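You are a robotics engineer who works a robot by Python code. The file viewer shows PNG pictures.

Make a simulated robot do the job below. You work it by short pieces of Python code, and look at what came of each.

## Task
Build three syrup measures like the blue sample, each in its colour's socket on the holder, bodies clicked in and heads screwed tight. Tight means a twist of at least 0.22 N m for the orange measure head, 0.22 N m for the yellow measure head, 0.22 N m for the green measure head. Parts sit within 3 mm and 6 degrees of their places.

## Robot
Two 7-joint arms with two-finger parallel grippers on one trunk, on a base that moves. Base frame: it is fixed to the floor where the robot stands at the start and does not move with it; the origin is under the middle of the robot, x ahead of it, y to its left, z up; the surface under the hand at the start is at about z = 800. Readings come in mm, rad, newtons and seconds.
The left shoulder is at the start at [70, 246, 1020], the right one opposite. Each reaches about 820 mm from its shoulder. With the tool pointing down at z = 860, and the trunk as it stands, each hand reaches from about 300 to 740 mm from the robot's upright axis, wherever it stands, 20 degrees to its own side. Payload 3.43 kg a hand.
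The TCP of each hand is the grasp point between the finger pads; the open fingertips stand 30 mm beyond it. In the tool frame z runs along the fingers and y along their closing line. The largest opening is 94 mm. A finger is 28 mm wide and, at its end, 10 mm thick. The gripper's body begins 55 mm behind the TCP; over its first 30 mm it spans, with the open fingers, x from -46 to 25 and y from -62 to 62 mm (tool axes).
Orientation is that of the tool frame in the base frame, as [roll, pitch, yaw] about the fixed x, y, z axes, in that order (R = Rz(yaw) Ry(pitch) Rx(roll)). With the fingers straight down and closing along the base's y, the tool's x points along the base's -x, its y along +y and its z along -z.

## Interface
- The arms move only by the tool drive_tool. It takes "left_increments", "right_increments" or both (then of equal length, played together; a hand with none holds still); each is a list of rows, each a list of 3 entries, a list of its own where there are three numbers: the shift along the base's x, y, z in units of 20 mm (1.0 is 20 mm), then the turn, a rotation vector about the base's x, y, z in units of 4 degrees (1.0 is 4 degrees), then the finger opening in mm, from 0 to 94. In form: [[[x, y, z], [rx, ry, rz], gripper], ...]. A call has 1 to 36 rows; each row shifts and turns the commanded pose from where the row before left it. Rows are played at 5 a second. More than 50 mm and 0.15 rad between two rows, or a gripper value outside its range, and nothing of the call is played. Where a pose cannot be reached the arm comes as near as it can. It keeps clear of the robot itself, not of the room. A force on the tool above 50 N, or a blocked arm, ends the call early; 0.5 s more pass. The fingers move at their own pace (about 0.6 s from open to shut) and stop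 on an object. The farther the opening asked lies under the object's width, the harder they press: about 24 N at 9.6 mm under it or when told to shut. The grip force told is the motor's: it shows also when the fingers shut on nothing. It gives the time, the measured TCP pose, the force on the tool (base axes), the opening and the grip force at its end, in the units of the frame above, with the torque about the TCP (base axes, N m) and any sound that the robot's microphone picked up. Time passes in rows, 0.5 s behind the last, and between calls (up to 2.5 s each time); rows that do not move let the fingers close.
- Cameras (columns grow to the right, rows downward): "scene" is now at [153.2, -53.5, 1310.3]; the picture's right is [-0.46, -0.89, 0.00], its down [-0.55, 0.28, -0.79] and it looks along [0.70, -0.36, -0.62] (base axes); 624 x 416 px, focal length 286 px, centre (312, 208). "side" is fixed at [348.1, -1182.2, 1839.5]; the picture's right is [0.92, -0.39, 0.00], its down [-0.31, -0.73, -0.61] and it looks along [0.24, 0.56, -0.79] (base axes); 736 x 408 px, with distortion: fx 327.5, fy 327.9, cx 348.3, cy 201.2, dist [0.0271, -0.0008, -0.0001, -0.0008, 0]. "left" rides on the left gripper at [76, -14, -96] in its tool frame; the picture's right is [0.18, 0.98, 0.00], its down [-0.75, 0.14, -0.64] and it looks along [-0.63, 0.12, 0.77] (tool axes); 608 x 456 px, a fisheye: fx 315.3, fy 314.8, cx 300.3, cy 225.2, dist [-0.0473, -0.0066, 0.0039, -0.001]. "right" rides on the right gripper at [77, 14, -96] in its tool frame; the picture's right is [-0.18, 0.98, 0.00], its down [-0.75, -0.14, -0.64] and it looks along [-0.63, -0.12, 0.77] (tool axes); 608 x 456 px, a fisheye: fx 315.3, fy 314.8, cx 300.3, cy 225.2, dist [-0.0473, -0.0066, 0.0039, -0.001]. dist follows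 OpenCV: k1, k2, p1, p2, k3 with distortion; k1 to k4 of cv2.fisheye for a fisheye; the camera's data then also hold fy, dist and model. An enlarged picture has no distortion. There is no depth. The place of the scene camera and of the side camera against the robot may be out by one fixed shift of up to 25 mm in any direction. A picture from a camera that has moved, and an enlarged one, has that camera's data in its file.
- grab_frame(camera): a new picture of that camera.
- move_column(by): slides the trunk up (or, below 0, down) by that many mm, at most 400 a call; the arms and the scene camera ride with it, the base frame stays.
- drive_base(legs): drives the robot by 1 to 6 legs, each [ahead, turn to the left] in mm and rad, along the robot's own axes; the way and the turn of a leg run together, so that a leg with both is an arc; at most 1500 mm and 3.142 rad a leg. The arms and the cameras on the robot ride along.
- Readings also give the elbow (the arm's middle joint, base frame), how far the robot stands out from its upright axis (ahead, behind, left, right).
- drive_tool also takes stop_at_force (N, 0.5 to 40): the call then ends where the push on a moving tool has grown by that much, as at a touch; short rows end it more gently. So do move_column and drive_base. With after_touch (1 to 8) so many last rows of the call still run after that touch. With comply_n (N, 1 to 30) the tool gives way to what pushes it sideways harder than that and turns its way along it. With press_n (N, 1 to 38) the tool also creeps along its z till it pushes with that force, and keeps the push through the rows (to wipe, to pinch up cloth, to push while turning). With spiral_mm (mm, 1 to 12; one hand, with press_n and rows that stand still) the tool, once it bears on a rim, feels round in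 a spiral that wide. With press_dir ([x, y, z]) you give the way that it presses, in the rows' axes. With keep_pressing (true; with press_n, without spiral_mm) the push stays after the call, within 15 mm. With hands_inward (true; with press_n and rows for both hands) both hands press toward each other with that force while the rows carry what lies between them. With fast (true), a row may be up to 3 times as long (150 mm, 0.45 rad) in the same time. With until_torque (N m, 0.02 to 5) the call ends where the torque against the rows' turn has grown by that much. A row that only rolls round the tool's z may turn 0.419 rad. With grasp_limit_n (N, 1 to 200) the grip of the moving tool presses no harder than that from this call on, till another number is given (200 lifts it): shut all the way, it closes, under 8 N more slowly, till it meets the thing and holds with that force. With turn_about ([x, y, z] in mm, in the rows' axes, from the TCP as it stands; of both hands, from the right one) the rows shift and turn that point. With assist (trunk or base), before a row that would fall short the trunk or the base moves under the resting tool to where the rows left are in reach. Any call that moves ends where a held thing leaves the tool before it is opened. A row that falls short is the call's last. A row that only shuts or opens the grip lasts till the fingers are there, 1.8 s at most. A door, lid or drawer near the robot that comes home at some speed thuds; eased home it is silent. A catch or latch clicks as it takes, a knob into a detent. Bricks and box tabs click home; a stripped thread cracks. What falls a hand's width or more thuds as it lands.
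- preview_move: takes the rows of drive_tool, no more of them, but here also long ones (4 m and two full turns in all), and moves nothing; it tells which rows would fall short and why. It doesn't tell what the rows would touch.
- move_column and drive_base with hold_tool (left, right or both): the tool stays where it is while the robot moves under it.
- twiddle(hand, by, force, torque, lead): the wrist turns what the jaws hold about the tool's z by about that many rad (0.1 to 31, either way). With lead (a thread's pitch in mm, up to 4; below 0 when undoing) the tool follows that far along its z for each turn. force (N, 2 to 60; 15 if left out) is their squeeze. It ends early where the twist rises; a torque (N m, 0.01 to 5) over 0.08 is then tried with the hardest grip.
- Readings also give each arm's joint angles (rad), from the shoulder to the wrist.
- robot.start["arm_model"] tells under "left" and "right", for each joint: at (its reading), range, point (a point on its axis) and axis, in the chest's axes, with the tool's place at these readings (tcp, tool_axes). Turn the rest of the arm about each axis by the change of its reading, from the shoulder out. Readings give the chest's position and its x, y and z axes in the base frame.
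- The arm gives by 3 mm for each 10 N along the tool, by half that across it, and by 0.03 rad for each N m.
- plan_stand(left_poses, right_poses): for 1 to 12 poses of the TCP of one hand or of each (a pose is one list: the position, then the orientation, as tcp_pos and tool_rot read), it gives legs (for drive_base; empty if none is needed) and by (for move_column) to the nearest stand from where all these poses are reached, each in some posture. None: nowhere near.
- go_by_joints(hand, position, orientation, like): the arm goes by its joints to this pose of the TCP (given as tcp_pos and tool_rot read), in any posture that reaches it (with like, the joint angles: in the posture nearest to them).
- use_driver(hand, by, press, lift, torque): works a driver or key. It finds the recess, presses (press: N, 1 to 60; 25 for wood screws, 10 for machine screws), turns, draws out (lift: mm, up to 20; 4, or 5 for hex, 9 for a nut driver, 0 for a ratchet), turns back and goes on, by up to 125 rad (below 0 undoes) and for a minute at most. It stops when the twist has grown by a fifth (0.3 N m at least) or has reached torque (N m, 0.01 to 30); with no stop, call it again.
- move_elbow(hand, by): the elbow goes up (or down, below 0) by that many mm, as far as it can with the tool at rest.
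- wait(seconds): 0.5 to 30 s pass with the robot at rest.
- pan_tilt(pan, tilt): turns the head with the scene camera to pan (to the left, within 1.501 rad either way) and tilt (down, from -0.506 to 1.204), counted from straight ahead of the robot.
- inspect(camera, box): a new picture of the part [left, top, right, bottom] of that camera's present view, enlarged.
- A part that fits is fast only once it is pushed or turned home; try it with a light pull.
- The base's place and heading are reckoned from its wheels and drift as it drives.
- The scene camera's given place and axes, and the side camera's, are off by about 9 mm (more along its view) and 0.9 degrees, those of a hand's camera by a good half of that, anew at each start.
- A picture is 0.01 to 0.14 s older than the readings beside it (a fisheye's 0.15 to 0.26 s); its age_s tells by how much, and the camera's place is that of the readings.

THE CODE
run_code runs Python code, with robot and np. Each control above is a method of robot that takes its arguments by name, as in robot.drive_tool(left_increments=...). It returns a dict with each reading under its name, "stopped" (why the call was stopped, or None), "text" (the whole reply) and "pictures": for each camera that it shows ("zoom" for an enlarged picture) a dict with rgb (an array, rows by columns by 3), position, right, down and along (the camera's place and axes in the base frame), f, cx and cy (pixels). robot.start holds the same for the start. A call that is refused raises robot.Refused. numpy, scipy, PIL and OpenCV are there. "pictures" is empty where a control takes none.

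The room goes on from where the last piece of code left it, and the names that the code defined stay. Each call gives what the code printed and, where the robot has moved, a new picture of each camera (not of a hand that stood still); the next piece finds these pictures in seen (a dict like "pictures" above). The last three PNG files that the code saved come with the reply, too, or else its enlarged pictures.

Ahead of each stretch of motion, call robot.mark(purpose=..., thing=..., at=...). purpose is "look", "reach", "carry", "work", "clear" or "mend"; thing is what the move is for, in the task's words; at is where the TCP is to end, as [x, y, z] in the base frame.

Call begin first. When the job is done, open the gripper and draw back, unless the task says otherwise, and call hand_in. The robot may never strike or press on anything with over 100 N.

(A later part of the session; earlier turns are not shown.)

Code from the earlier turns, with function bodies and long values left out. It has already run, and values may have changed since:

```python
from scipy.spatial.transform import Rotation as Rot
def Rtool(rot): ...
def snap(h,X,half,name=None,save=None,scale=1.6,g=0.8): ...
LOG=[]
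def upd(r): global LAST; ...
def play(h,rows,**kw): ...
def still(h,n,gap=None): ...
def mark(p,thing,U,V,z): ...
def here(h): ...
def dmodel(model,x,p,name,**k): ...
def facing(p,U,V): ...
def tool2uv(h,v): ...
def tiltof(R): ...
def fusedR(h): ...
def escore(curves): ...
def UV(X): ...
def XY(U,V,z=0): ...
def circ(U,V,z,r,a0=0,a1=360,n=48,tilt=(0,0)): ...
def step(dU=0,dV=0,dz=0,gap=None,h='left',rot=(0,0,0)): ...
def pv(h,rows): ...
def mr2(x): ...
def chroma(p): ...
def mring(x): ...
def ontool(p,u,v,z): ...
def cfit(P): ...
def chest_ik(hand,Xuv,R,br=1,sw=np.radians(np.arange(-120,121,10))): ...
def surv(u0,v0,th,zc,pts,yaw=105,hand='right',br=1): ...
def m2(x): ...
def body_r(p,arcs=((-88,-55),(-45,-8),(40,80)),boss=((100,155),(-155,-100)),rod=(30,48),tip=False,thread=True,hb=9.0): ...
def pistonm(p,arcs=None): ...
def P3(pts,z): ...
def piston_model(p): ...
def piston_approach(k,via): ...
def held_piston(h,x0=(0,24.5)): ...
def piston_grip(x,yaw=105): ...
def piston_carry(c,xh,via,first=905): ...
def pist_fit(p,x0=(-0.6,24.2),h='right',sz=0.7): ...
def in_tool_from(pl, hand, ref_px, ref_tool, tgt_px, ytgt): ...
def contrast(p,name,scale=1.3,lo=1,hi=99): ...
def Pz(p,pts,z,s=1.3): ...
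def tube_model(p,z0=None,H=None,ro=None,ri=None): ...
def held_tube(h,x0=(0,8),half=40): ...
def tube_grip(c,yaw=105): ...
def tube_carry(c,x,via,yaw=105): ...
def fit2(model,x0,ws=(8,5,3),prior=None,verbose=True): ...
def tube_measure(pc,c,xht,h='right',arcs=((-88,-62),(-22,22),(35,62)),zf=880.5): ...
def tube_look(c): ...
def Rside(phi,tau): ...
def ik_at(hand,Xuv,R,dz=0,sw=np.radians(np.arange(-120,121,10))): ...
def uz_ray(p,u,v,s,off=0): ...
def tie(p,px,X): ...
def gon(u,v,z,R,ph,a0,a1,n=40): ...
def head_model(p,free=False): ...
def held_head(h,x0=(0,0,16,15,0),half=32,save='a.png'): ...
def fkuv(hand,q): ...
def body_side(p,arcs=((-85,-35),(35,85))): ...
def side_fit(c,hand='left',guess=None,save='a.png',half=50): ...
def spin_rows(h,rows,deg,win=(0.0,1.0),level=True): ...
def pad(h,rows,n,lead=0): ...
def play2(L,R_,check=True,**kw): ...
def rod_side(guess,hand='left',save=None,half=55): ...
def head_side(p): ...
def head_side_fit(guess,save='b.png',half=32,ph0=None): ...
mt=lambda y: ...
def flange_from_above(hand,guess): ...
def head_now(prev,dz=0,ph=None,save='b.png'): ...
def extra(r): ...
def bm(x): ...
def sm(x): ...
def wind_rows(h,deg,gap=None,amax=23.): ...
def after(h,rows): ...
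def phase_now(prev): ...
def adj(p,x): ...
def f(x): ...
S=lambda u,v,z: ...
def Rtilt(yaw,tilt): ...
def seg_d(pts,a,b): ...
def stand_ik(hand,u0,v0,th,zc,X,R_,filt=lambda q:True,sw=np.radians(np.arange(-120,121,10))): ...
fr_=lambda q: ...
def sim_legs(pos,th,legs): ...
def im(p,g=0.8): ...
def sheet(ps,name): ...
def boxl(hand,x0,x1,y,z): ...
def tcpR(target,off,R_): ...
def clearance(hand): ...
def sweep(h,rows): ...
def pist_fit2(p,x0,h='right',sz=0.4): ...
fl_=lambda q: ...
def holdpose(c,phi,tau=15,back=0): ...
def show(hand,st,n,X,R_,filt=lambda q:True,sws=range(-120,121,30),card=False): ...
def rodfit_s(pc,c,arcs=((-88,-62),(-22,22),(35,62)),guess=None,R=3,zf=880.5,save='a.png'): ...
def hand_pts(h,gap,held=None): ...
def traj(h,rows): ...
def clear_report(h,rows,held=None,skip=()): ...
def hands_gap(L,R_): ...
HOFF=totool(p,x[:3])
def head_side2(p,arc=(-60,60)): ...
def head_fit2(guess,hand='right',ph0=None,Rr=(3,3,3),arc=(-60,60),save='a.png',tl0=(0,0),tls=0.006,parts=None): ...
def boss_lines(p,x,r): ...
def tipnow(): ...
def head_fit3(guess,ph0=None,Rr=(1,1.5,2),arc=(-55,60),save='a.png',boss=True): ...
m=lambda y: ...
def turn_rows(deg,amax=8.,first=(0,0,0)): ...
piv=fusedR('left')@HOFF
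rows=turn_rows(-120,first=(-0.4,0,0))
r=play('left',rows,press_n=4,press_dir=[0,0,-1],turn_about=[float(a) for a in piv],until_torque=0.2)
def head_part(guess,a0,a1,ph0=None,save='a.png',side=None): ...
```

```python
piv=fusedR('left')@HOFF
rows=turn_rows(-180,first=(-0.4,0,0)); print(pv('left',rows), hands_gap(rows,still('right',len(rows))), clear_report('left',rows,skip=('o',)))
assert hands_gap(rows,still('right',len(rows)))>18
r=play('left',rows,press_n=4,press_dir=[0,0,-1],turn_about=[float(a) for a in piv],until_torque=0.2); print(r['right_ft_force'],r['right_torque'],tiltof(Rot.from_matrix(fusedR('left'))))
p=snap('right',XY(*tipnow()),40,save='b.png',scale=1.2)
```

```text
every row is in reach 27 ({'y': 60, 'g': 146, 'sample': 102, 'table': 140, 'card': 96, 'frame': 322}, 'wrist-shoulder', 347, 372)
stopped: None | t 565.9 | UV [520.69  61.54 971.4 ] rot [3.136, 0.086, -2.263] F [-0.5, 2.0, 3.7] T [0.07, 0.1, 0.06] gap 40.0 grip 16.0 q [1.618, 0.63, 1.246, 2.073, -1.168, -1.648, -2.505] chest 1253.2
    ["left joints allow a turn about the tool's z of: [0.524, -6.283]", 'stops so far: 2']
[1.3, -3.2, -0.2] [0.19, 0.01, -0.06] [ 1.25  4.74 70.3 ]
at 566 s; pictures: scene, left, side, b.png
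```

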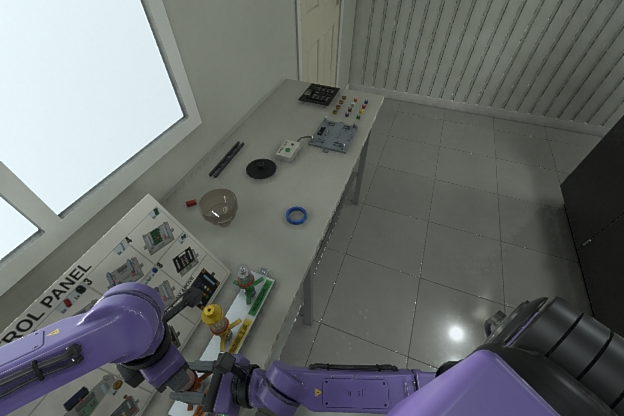

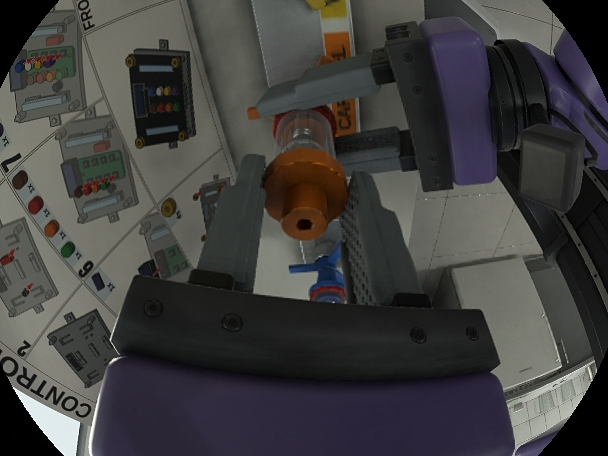

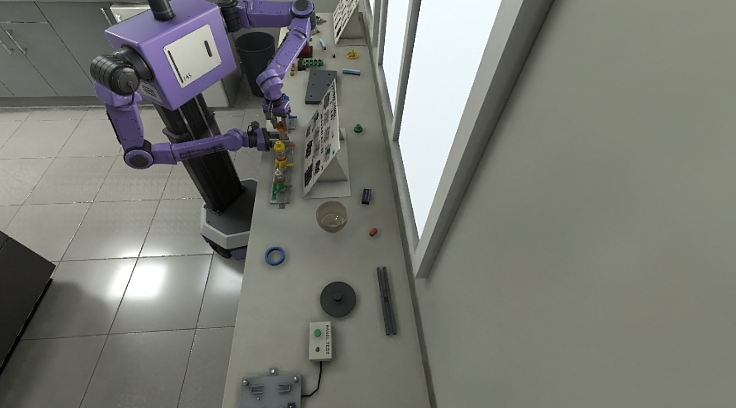

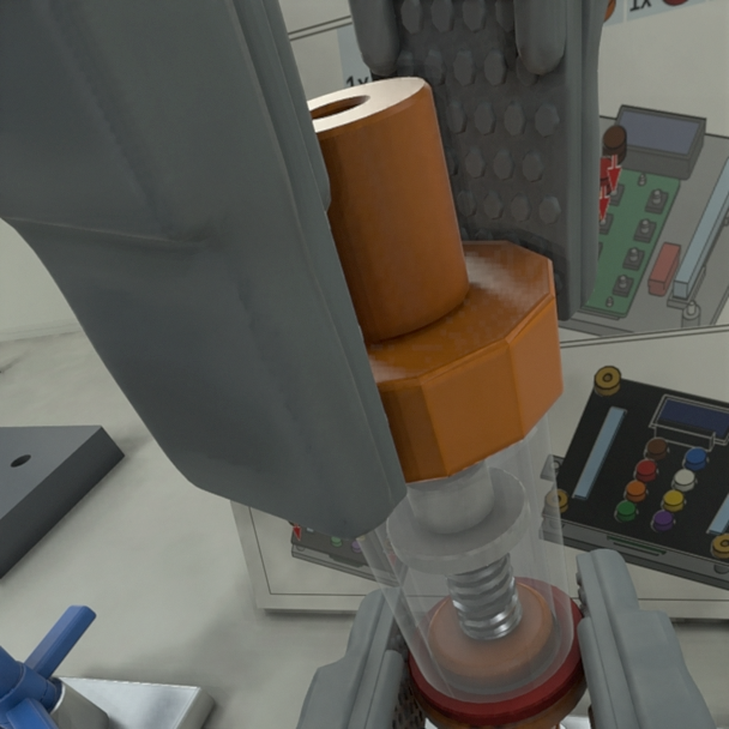

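```python
xh=head_part(tipnow()+[0,0.1,-2.1],-2,72,side=0)
r=play('left',[step(0,0.3,1.0),step(0,0.2,1.0),step(0,0,1.0)]+still('left',2)); print(r['right_ft_force'])
xh=head_part(tipnow()+[0,0.1,-2.1],-2,72,side=0)
```

```text
fit [522.08  64.4  939.01  27.03] med res 0.38
head-tip [ 0.24 -0.17 -2.19] phase 27.0
stopped: None | t 567.0 | UV [521.33  62.41 972.2 ] rot [3.136, 0.082, -2.265] F [-1.2, -0.4, -3.8] T [-0.01, 0.15, -0.01] gap 40.0 grip 16.0 q [1.62, 0.634, 1.248, 2.079, -1.169, -1.646, -2.506] chest 1253.2
    ["left joints allow a turn about the tool's z of: [0.524, -6.283]", 'stops so far: 2']
[0.7, -0.2, 0.8]
fit [522.61  63.7  940.77  25.66] med res 0.35
head-tip [ 0.57 -0.06 -2.14] phase 25.7
at 567 s; pictures: scene, side, a.png
```

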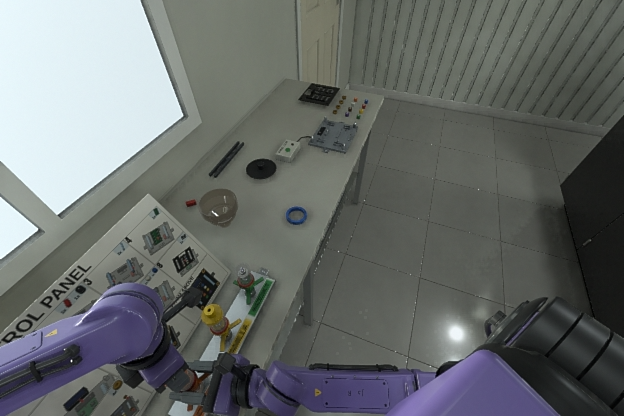

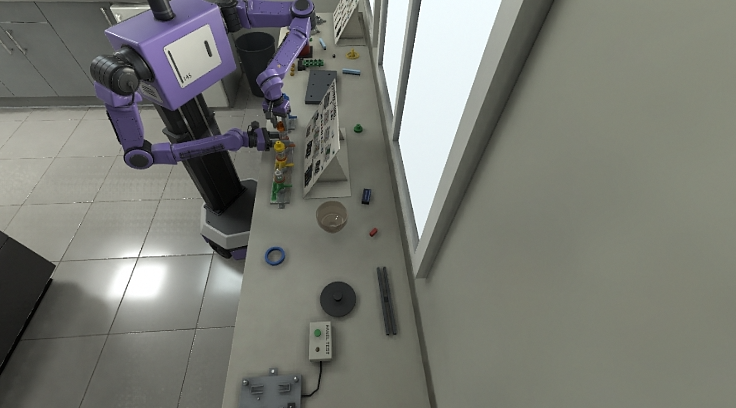

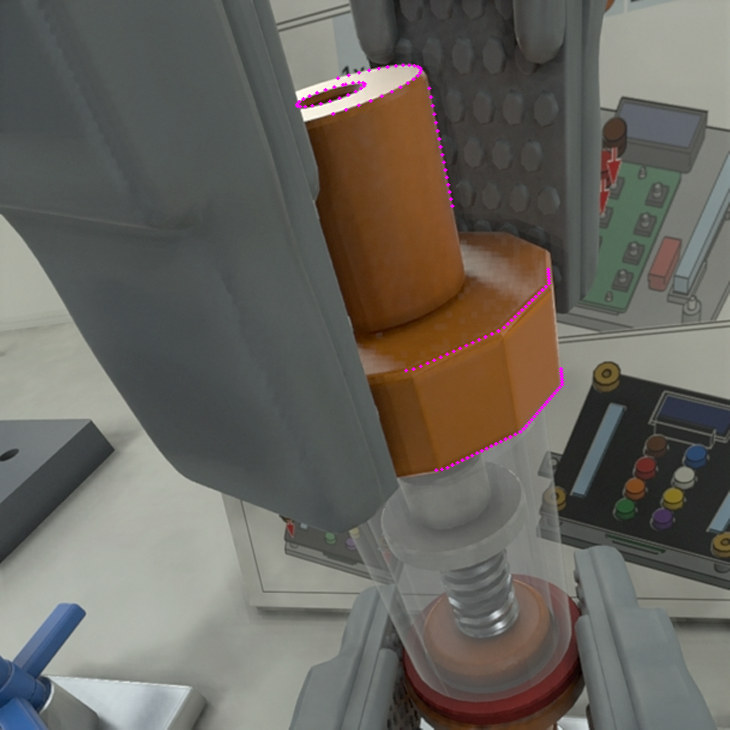

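```python
cs=[UV(np.array(l['left_tcp_pos'])+Rtool(l['left_tool_rot'])@HOFF) for l in LOG[-5:]]; print(np.array(cs))
AX=np.mean(cs,0); AX[2]=np.mean([c[2] for c in cs[-2:]]); print(AX)
def regrip_rows(AX,yaw_back,zoff=30.,gap=52.):
    Rn=fusedR('left'); zt=Rn[:,2]; w=np.cross(zt,[0,0,-1.]); w=np.degrees(np.arcsin(np.linalg.norm(w)))*w/max(np.linalg.norm(w),1e-9)
    d=AX+[0,0,zoff]-here('left')
    rows=[step(0,0,-1.2,gap=45),step(*(0.0*d),gap=gap)]
    d=d-[0,0,-1.2]
    rows+=[step(*(0.5*d),gap=gap,rot=tuple(0.5*w+[0,0,3])),step(*(0.5*d),gap=gap,rot=tuple(0.5*w+[0,0,7]))]
    return rows+wind_rows('left',yaw_back-10,gap=gap)
rows=regrip_rows(AX,300); print(pv('left',rows),hands_gap(rows,still('right',len(rows))),tiltof(Rot.from_matrix(after('left',rows))))
```

```text
[[522.44  64.22 939.25]
 [522.75  64.34 939.25]
 [520.94  63.95 938.17]
 [521.37  64.55 937.46]
 [521.98  65.3  938.25]]
[521.9   64.47 937.85]
every row is in reach 25 [-0.07  0.32 10.24]
at 567 s; pictures: scene, side
```

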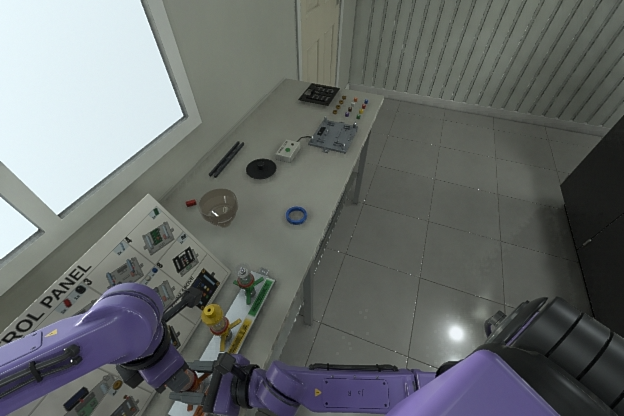

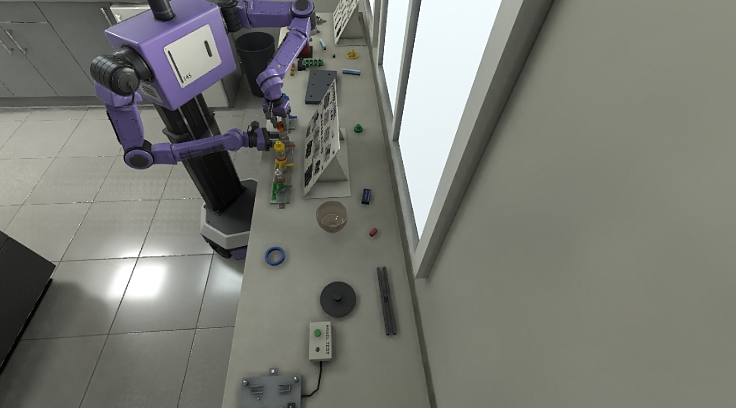

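```python
r=play('left',rows)
xx=held_head('left',x0=(0,0,0,None,0),half=36); print(xx, tiltof(Rot.from_matrix(fusedR('left'))))
xh=head_fit3(tipnow()+[0,0,-2.2],save='b.png')
```

```text
stopped: None | t 571.2 | UV [521.66  64.12 968.8 ] rot [-3.141, 0.005, 2.976] F [0.4, -0.3, 0.1] T [-0.01, -0.02, 0.02] gap 52.0 grip 0.1 q [2.119, 0.408, 0.745, 2.126, -1.11, -0.986, 2.48] chest 1253.2
    ["left joints allow a turn about the tool's z of: [5.76, -1.571]", 'stops so far: 2']
fit [-0.33  0.6   1.26 15.11 -0.  ] med res 0.36
[-0.33  0.6   1.26 15.11 -0.  ] [ 0.25  0.13 10.45]
fit [521.29  64.12 940.14  -4.25  -0.    -0.01] med res 0.39
head-tip [-1.05 -0.18 -1.15] phase 25.7 tilt deg [-0.2  -0.34]
at 571 s; pictures: scene, left, side, a.png, b.png
```

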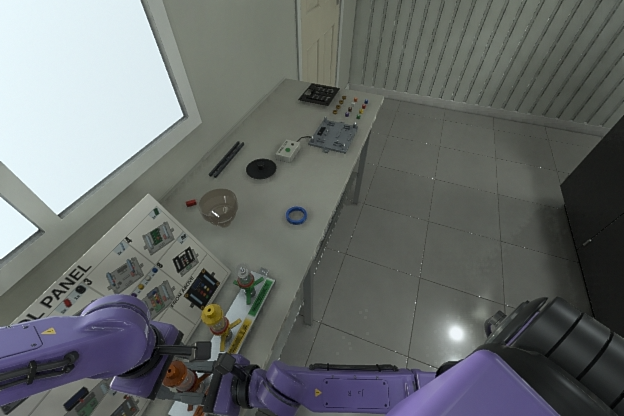

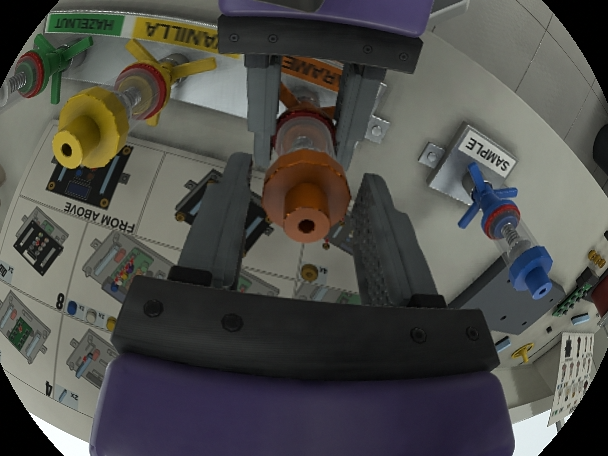

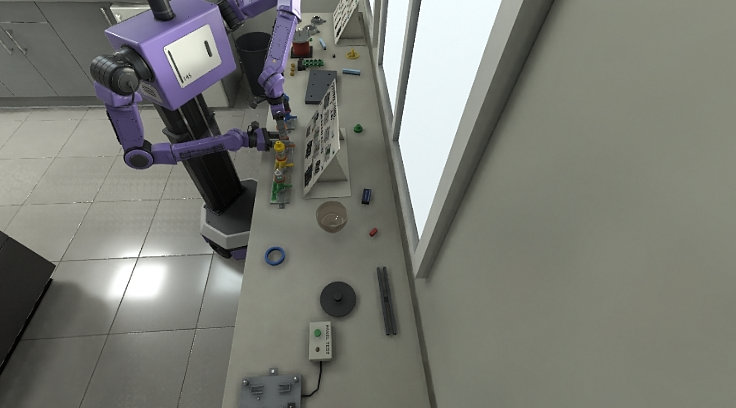

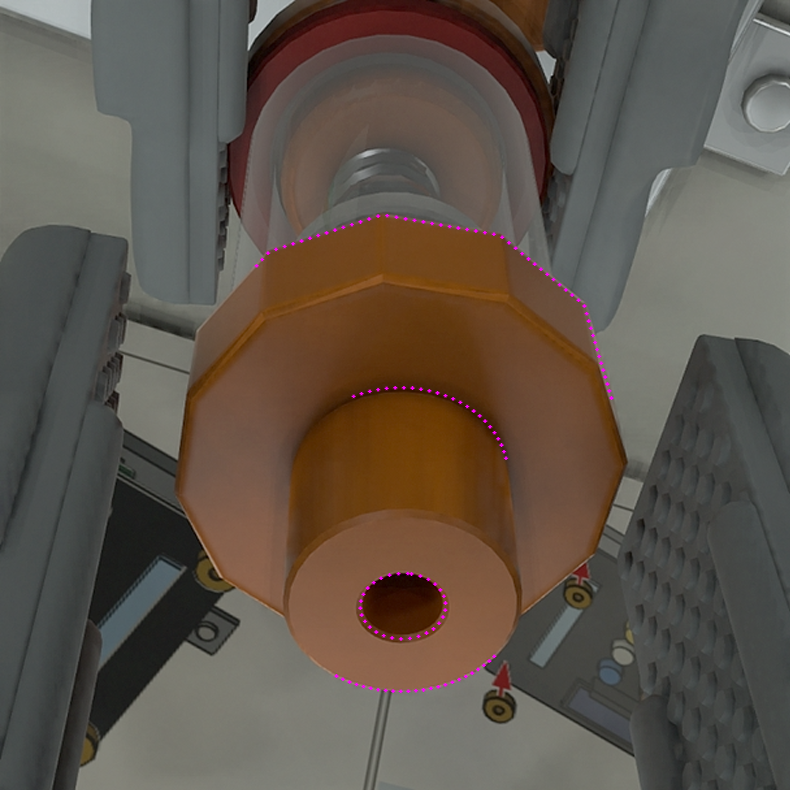

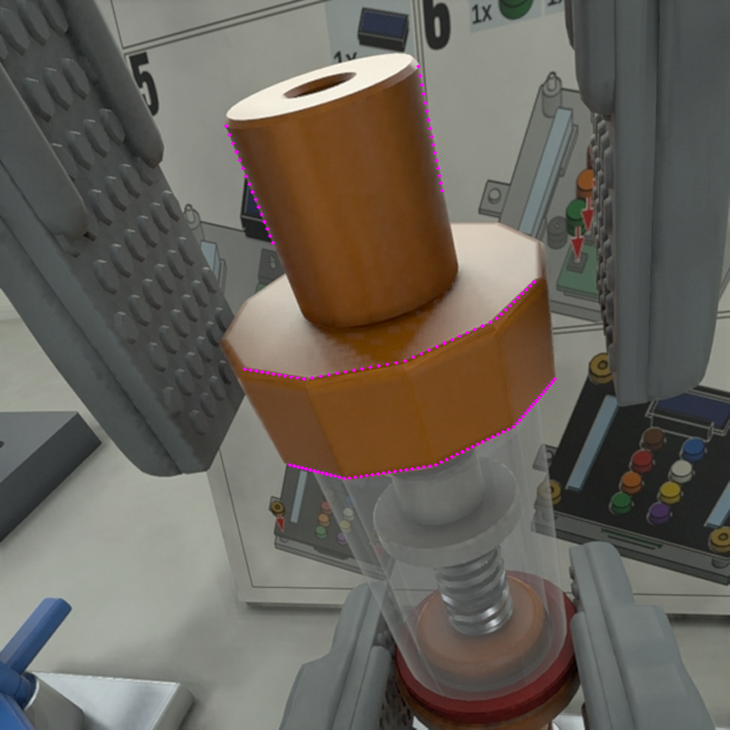

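```python
def roll_rows(deg,gap,lead=1.0,amax=23.):
    rows=wind_rows('left',deg,gap=gap,amax=amax)
    for r_ in rows: r_[0][2]=float(r_[1][2]*4/360*lead/20)
    return rows
d=tool2uv('left',[-0.3,0.5,0])-here('left'); print(d)
rows=[step(d[0],d[1],-1.0,gap=45),step(gap=40),step(gap=35),step(gap=35)]+roll_rows(-300,35)
print(pv('left',rows))
r=play('left',rows,until_torque=0.15); print(r['right_ft_force'],r['right_torque'])
```

```text
[0.2  0.55 0.  ]
every row is in reach
stopped: None | t 575.9 | UV [520.59  64.16 967.4 ] rot [3.14, -0.001, -2.267] F [-1.1, 0.0, 3.0] T [0.0, 0.12, 0.03] gap 40.1 grip 12.9 q [1.593, 0.709, 1.26, 2.128, -1.253, -1.56, -2.559] chest 1251.6
    ["left joints allow a turn about the tool's z of: [0.524, -6.283]", 'stops so far: 2']
[1.0, -0.4, -0.1] [0.02, 0.02, -0.02]
at 576 s; pictures: scene, left, side
```

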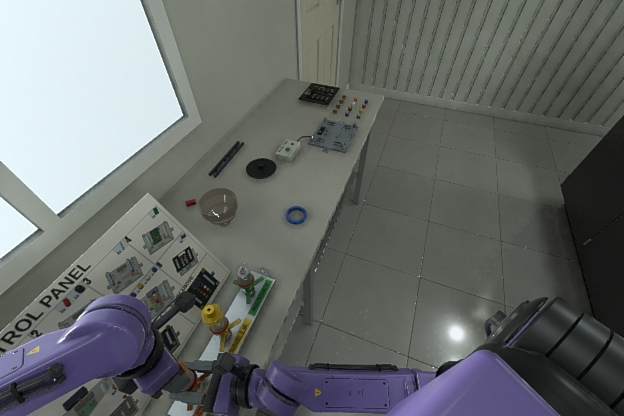

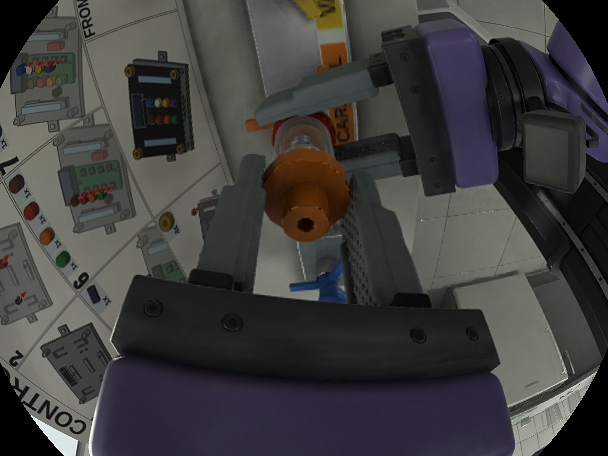

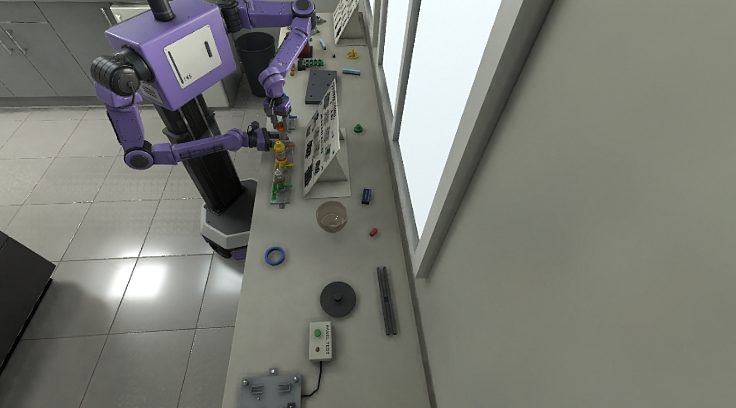

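```python
def back_rows(deg,gap=50.,d=(0,0,0)):
    return [step(gap=46)]+[step(*d,gap=gap)]+wind_rows('left',deg,gap=gap)
r=play('left',back_rows(300,d=(0,0,0.4)))
xh=head_fit3(tipnow()+[-0.8,0,-2.0],save='b.png')
rows=[step(gap=43),step(gap=38),step(gap=35)]+roll_rows(-300,35)
r=play('left',rows,until_torque=0.15); print(r['right_ft_force'],r['right_torque'])
```

```text
stopped: None | t 579.9 | UV [522.32  64.36 967.2 ] rot [-3.14, 0.005, 2.973] F [-0.3, -1.0, -0.5] T [0.01, 0.02, 0.0] gap 50.1 grip 0.0 q [2.107, 0.412, 0.749, 2.124, -1.126, -0.99, 2.485] chest 1254.4
    ["left joints allow a turn about the tool's z of: [5.76, -1.571]", 'stops so far: 2']
fit [521.19  63.93 939.36  -5.07  -0.01  -0.01] med res 0.36
head-tip [-1.06 -0.33 -1.93] phase 24.9 tilt deg [-0.38 -0.38]
stopped: None | t 584.2 | UV [522.11  65.24 967.4 ] rot [3.141, -0.003, -2.262] F [-2.5, -0.5, 0.3] T [-0.02, 0.13, 0.02] gap 40.2 grip 11.4 q [1.571, 0.709, 1.265, 2.122, -1.276, -1.559, -2.555] chest 1256.2
    ["left joints allow a turn about the tool's z of: [0.524, -6.283]", 'stops so far: 2']
[0.5, -1.1, 0.6] [0.04, 0.02, -0.02]
at 584 s; pictures: scene, side, b.png
```

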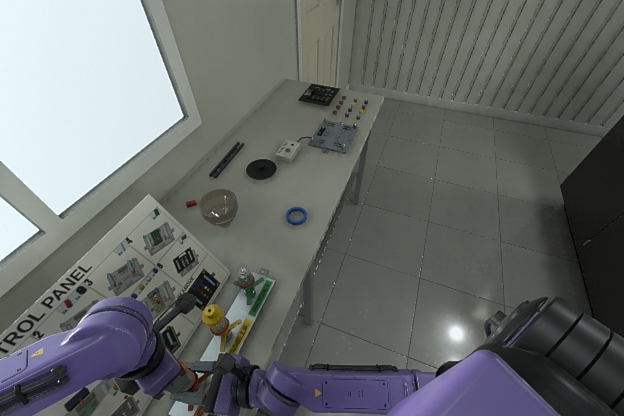

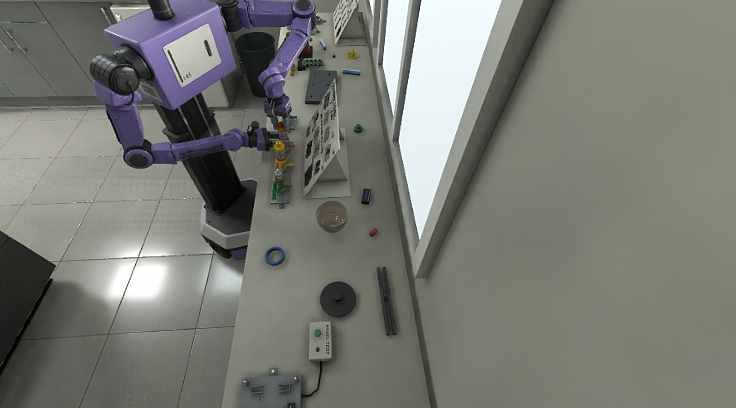

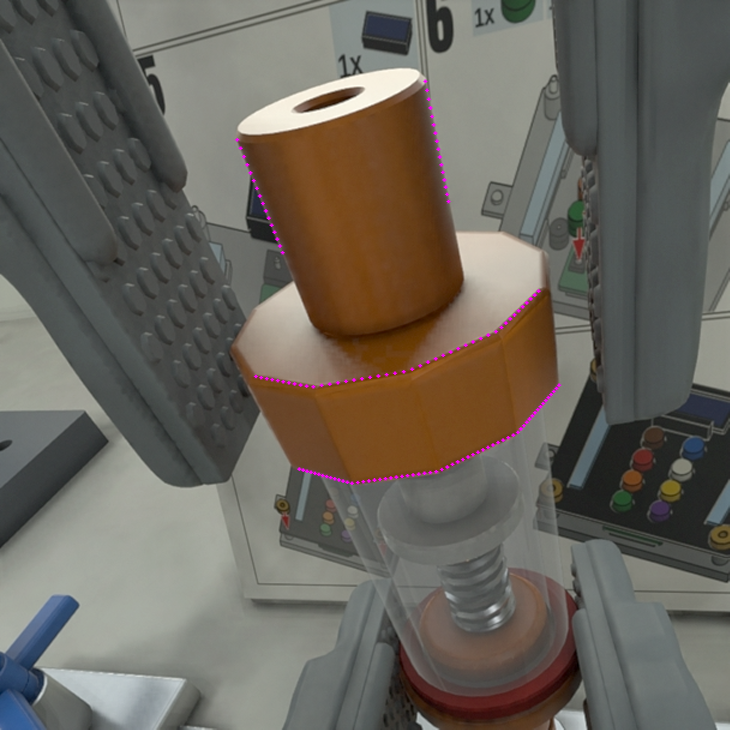

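```python
r=play('left',back_rows(300,d=(-0.4,0,0)))
xh=head_fit3(tipnow()+[-1,-0.2,-2.8],save='b.png'); xx=held_head('left',x0=(0,0,1,15,0),half=36,save=None)
rows=[step(gap=43),step(gap=38),step(gap=38)]+roll_rows(-300,38,amax=12.)
r=play('left',rows,until_torque=0.1); print(r['right_ft_force'],r['right_torque'],tiltof(Rot.from_matrix(fusedR('left'))))
```

```text
stopped: None | t 588.2 | UV [520.57  63.62 967.6 ] rot [-3.138, 0.005, 2.975] F [0.3, 0.1, -0.3] T [-0.02, -0.01, 0.02] gap 50.3 grip 0.0 q [2.105, 0.419, 0.752, 2.129, -1.133, -0.991, 2.492] chest 1253.5
    ["left joints allow a turn about the tool's z of: [5.76, -1.571]", 'stops so far: 2']
fit [521.53  64.15 938.4   -4.84  -0.    -0.  ] med res 0.36
head-tip [-0.9  -0.09 -2.77] phase 25.2 tilt deg [-0.24 -0.02]
fit [-0.46  0.45 -0.   14.12  0.  ] med res 0.33
stopped: None | t 594.8 | UV [522.31  64.68 965.3 ] rot [3.139, 0.0, -2.257] F [-0.6, -0.3, 0.4] T [-0.07, 0.02, 0.08] gap 40.3 grip 5.1 q [1.588, 0.702, 1.25, 2.121, -1.269, -1.548, -2.553] chest 1253.5
    ["left joints allow a turn about the tool's z of: [0.524, -6.283]", 'stops so far: 2']
[-0.1, -0.2, -0.7] [0.03, 0.03, -0.05] [-0.17  0.06 70.57]
at 595 s; pictures: scene, side, b.png
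```

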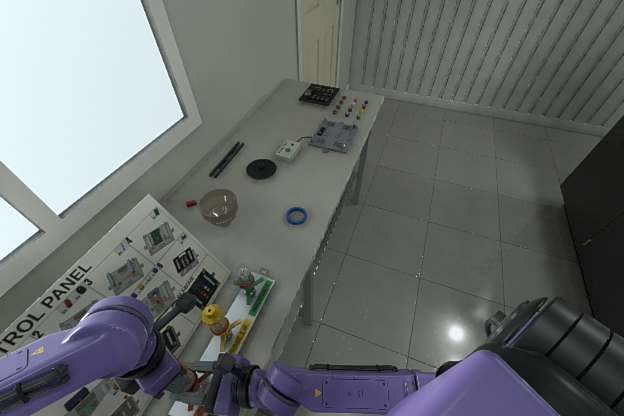

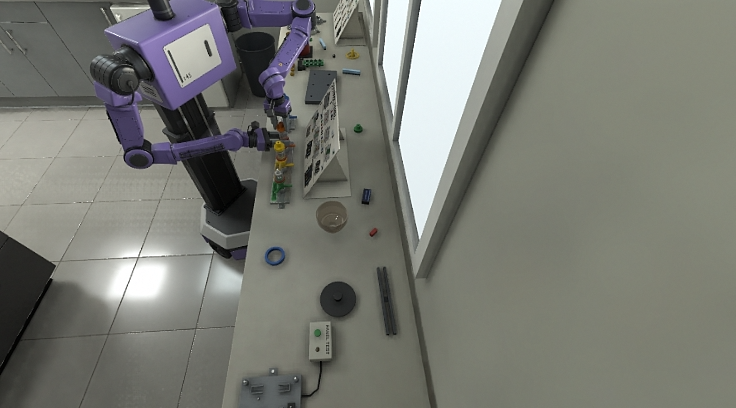

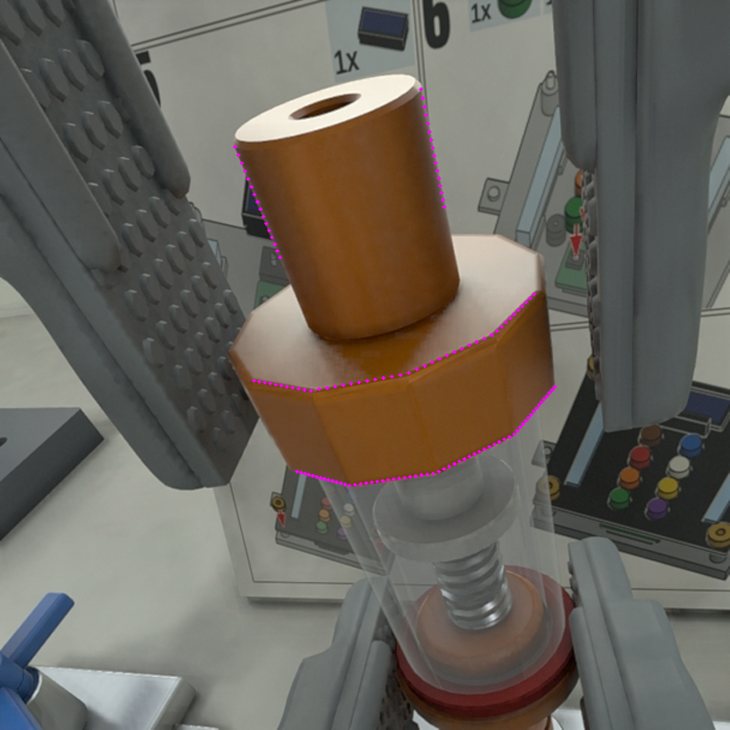

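```python
xx=held_head('left',x0=(0,0,0.5,None,0),half=36); xh=head_part(tipnow()+[0,0,-4.4],-2,72,side=0,save='b.png')
```

```text
fit [-0.44  0.07  0.74 15.29 -0.  ] med res 0.30
fit [523.    64.43 936.67  27.57] med res 0.40
head-tip [ 0.46  0.19 -4.5 ] phase 27.6
at 595 s; pictures: a.png, b.png
```

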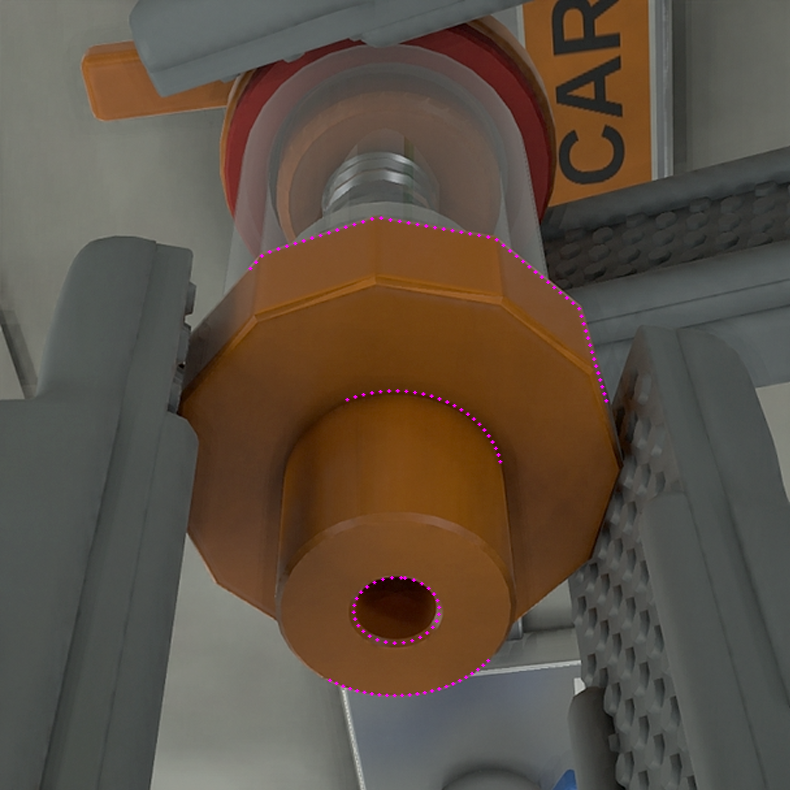

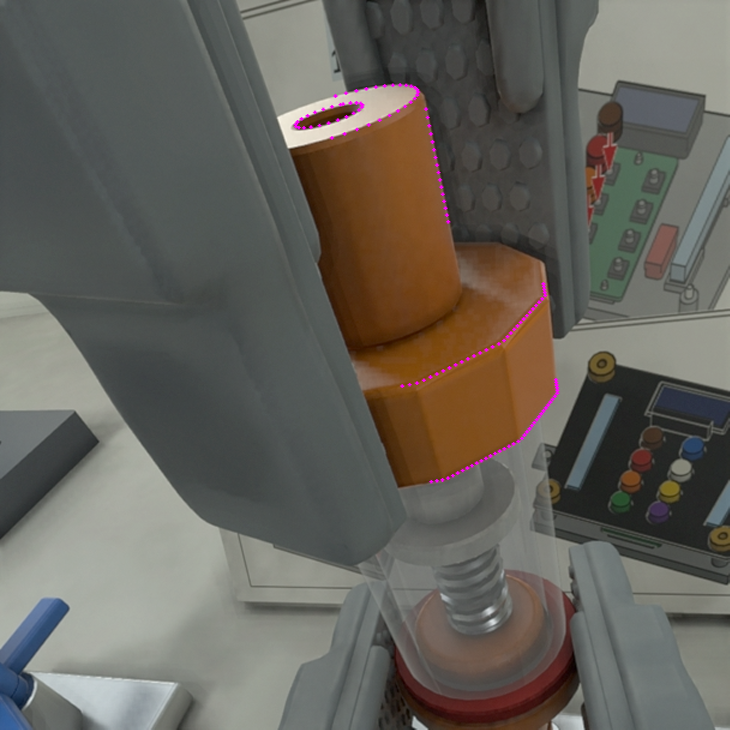

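```python
r=play('left',back_rows(300))
rows=[step(gap=43),step(gap=38),step(gap=38)]+roll_rows(-300,38,amax=11.)
r=play('left',rows,until_torque=0.1); print(r['right_ft_force'],r['right_torque'],tiltof(Rot.from_matrix(fusedR('left'))))
xx=held_head('left',x0=(0,0,0.5,None,0),half=36)
```

```text
stopped: None | t 598.8 | UV [522.23  64.33 965.4 ] rot [-3.141, 0.001, 2.98] F [-0.1, -0.4, 0.5] T [0.05, -0.01, -0.02] gap 50.5 grip 0.1 q [2.093, 0.424, 0.759, 2.122, -1.133, -1.005, 2.498] chest 1254.0
    ["left joints allow a turn about the tool's z of: [5.76, -1.571]", 'stops so far: 2']
stopped: stopped in row 26 (left hand): the torque grew by the amount asked; the commanded pose is now the measured one | t 605.0 | UV [522.29  64.46 965.1 ] rot [3.139, 0.005, -1.01] F [-0.2, -0.9, 0.5] T [-0.02, 0.02, -0.13] gap 40.4 grip 4.9 q [1.688, 0.674, 1.154, 2.121, -1.251, -1.456, -1.335] chest 1254.0
    ["left joints allow a turn about the tool's z of: [1.745, -5.585]", 'stops so far: 2', 'stopped in row 26 (left hand): the torque grew by the amount asked; the commanded pose is now the measured one']
[-0.1, 0.0, 1.4] [0.03, -0.05, 0.14] [ -0.3   -0.07 142.04]
fit [-0.28 -0.06  0.52 15.49 -0.01] med res 0.52
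at 605 s; pictures: scene, left, side, a.png
```

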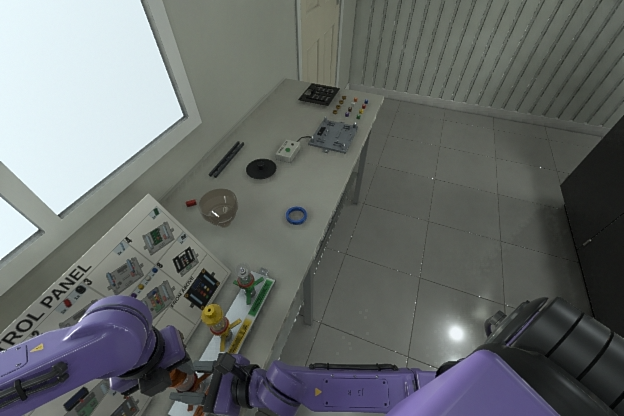

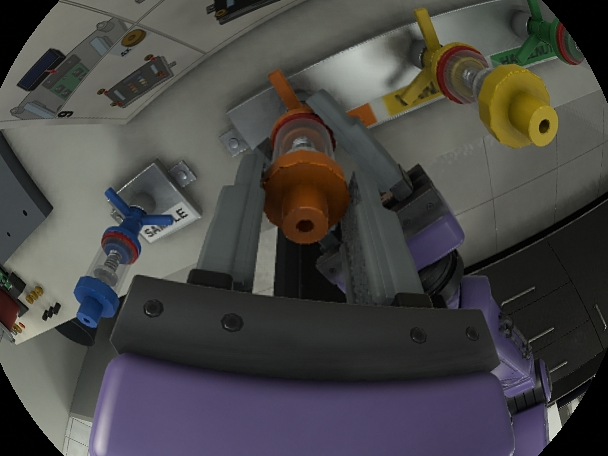

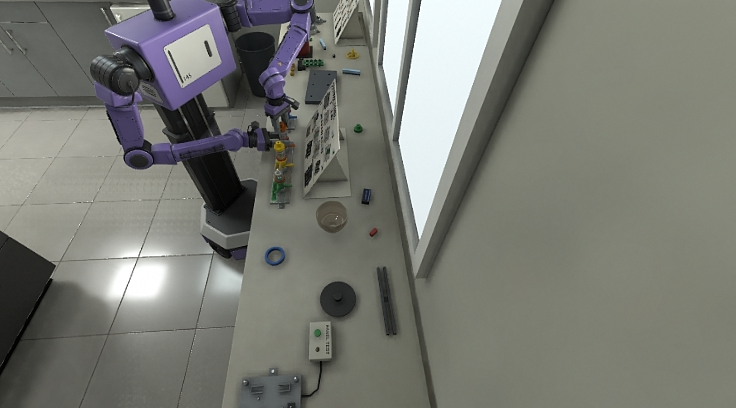

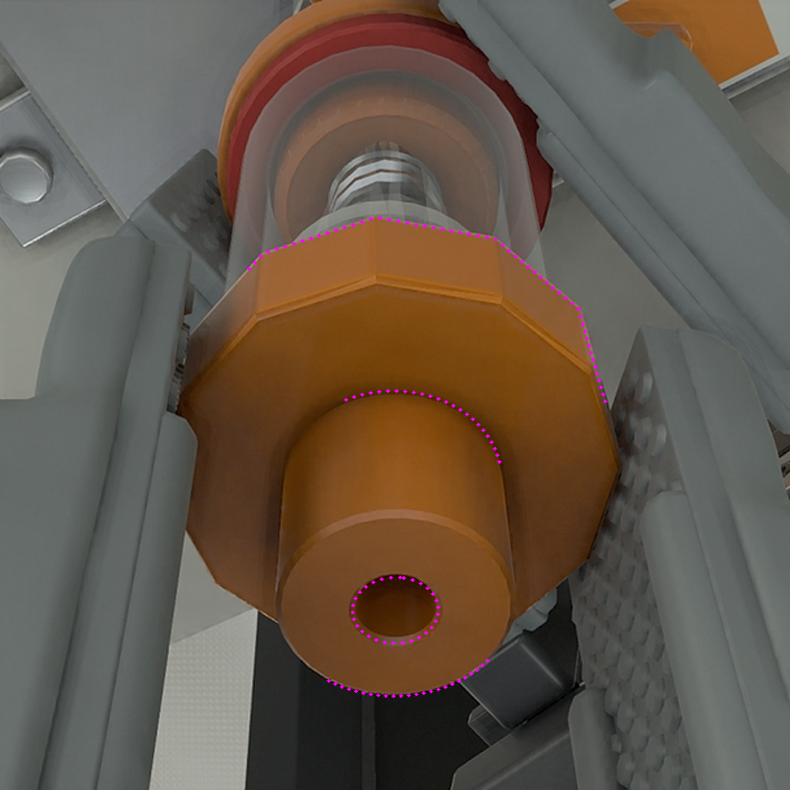

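```python
def tz(r): print('Tz left %.2f right %.2f'%(r['left_torque'][2],r['right_torque'][2]),'q7',r['left_joint angles'][6],'F',r['left_ft_force'],r['right_ft_force'])
r=play('left',[step(gap=34),step(gap=30),step(gap=30,rot=(0,0,-0.4)),step(gap=30,rot=(0,0,-0.4)),step(gap=30,rot=(0,0,-0.4))]+still('left',2,30)); tz(r)
```

```text
stopped: None | t 606.8 | UV [522.48  64.52 965.1 ] rot [3.138, 0.003, -1.025] F [-0.3, 0.1, 0.7] T [-0.03, 0.01, 0.13] gap 40.0 grip 23.2 q [1.689, 0.674, 1.154, 2.119, -1.248, -1.456, -1.351] chest 1254.0
    ["left joints allow a turn about the tool's z of: [1.745, -5.585]", 'stops so far: 2']
Tz left 0.13 right -0.14 q7 -1.351 F [-0.3, 0.1, 0.7] [0.6, 0.4, 0.0]
at 607 s; pictures: scene, side
```

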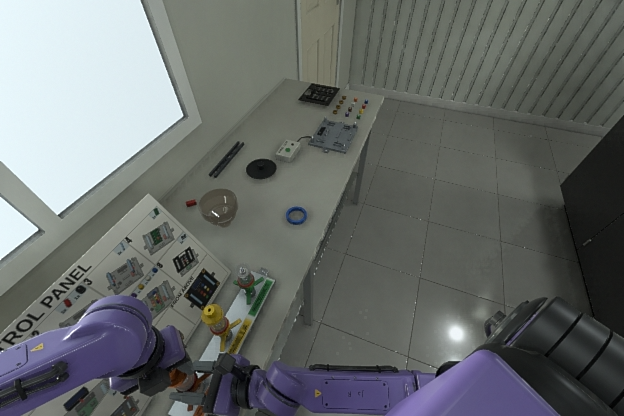

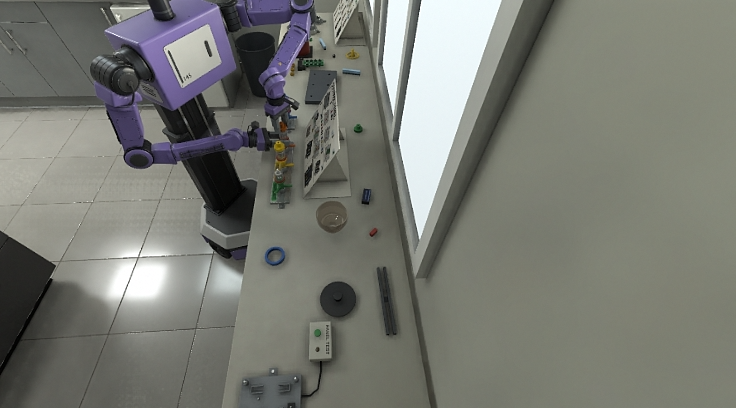

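```python
def tighten(target=0.31,stp=0.8,nmax=8):
    for i in range(nmax):
        r=upd(robot.drive_tool(left_increments=[step(rot=(0,0,-stp/2))]*2+still('left',1))); t=(r['left_torque'][2]-r['right_torque'][2])/2; tz(r); print(extra(r)[2:],r['stopped'])
        if t>=target: return t
    return t
t=tighten(nmax=3)
```

```text
Tz left 0.17 right -0.13 q7 -1.36 F [0.1, 0.2, 0.3] [-0.1, -0.2, 0.3]
['stops so far: 2'] None
Tz left 0.14 right -0.17 q7 -1.374 F [-0.4, 0.2, 0.3] [0.3, 0.4, 0.7]
['stops so far: 2'] None
Tz left 0.14 right -0.10 q7 -1.389 F [-0.2, 0.0, 0.0] [0.9, 0.0, 1.1]
['stops so far: 2'] None
at 609 s; pictures: scene, side
```

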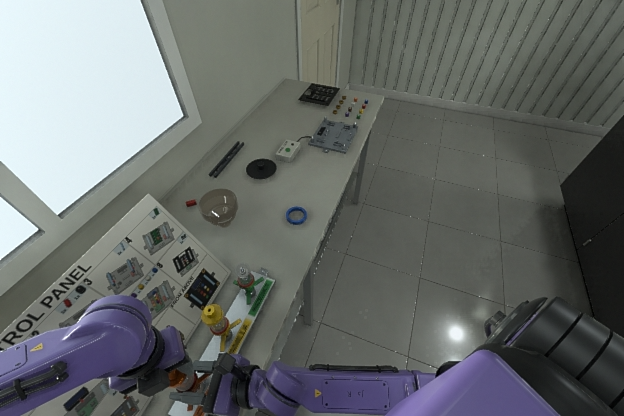

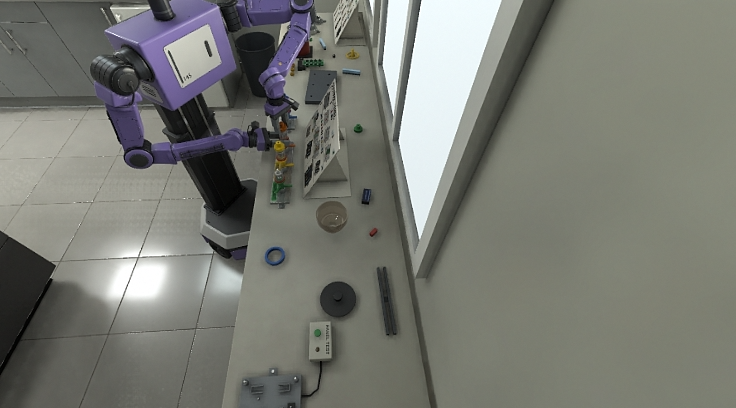

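```python
r=play('left',[step(rot=(0,0,-0.7))]*28+still('left',1),until_torque=0.14); tz(r)
```

```text
stopped: stopped in row 26 (left hand): the torque grew by the amount asked; the commanded pose is now the measured one | t 618.1 | UV [522.37  64.81 965.  ] rot [3.135, -0.002, -1.359] F [-0.6, -0.3, 0.0] T [0.01, -0.02, -0.01] gap 40.0 grip 23.8 q [1.653, 0.686, 1.182, 2.121, -1.267, -1.477, -1.679] chest 1256.5
    ["left joints allow a turn about the tool's z of: [1.396, -5.934]", 'stops so far: 2', 'stopped in row 26 (left hand): the torque grew by the amount asked; the commanded pose is now the measured one']
Tz left -0.01 right 0.00 q7 -1.679 F [-0.6, -0.3, 0.0] [0.4, -0.8, -0.1]
at 618 s; pictures: scene, left, side
```

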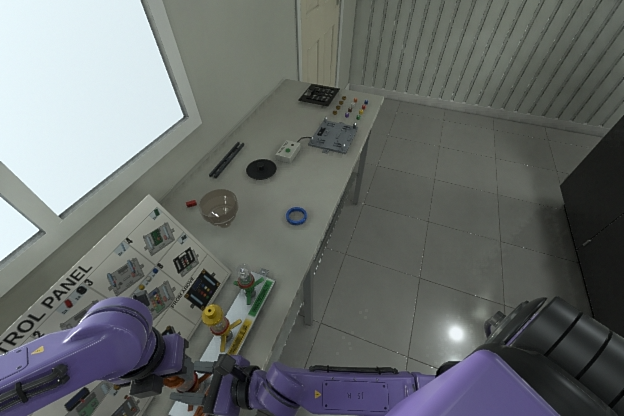

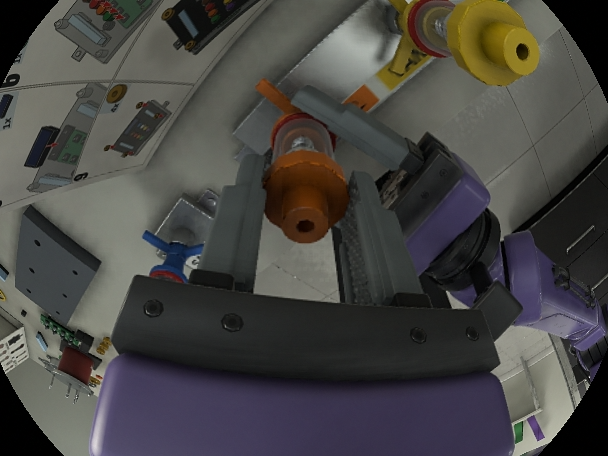

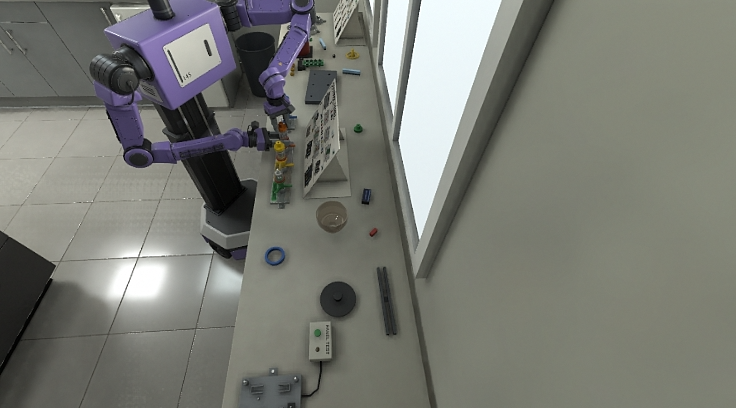

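```python
r=play('left',[step(rot=(0,0,-1.0))]*5+still('left',1)); tz(r)
```

```text
stopped: None | t 619.5 | UV [522.66  64.59 965.1 ] rot [3.133, -0.002, -1.431] F [-0.1, 0.6, 0.6] T [-0.03, 0.05, 0.36] gap 40.0 grip 23.2 q [1.649, 0.688, 1.183, 2.119, -1.267, -1.477, -1.752] chest 1256.5
    ["left joints allow a turn about the tool's z of: [1.222, -6.109]", 'stops so far: 2']
Tz left 0.36 right -0.30 q7 -1.752 F [-0.1, 0.6, 0.6] [0.6, 0.0, 1.0]
at 619 s; pictures: scene, left, side
```

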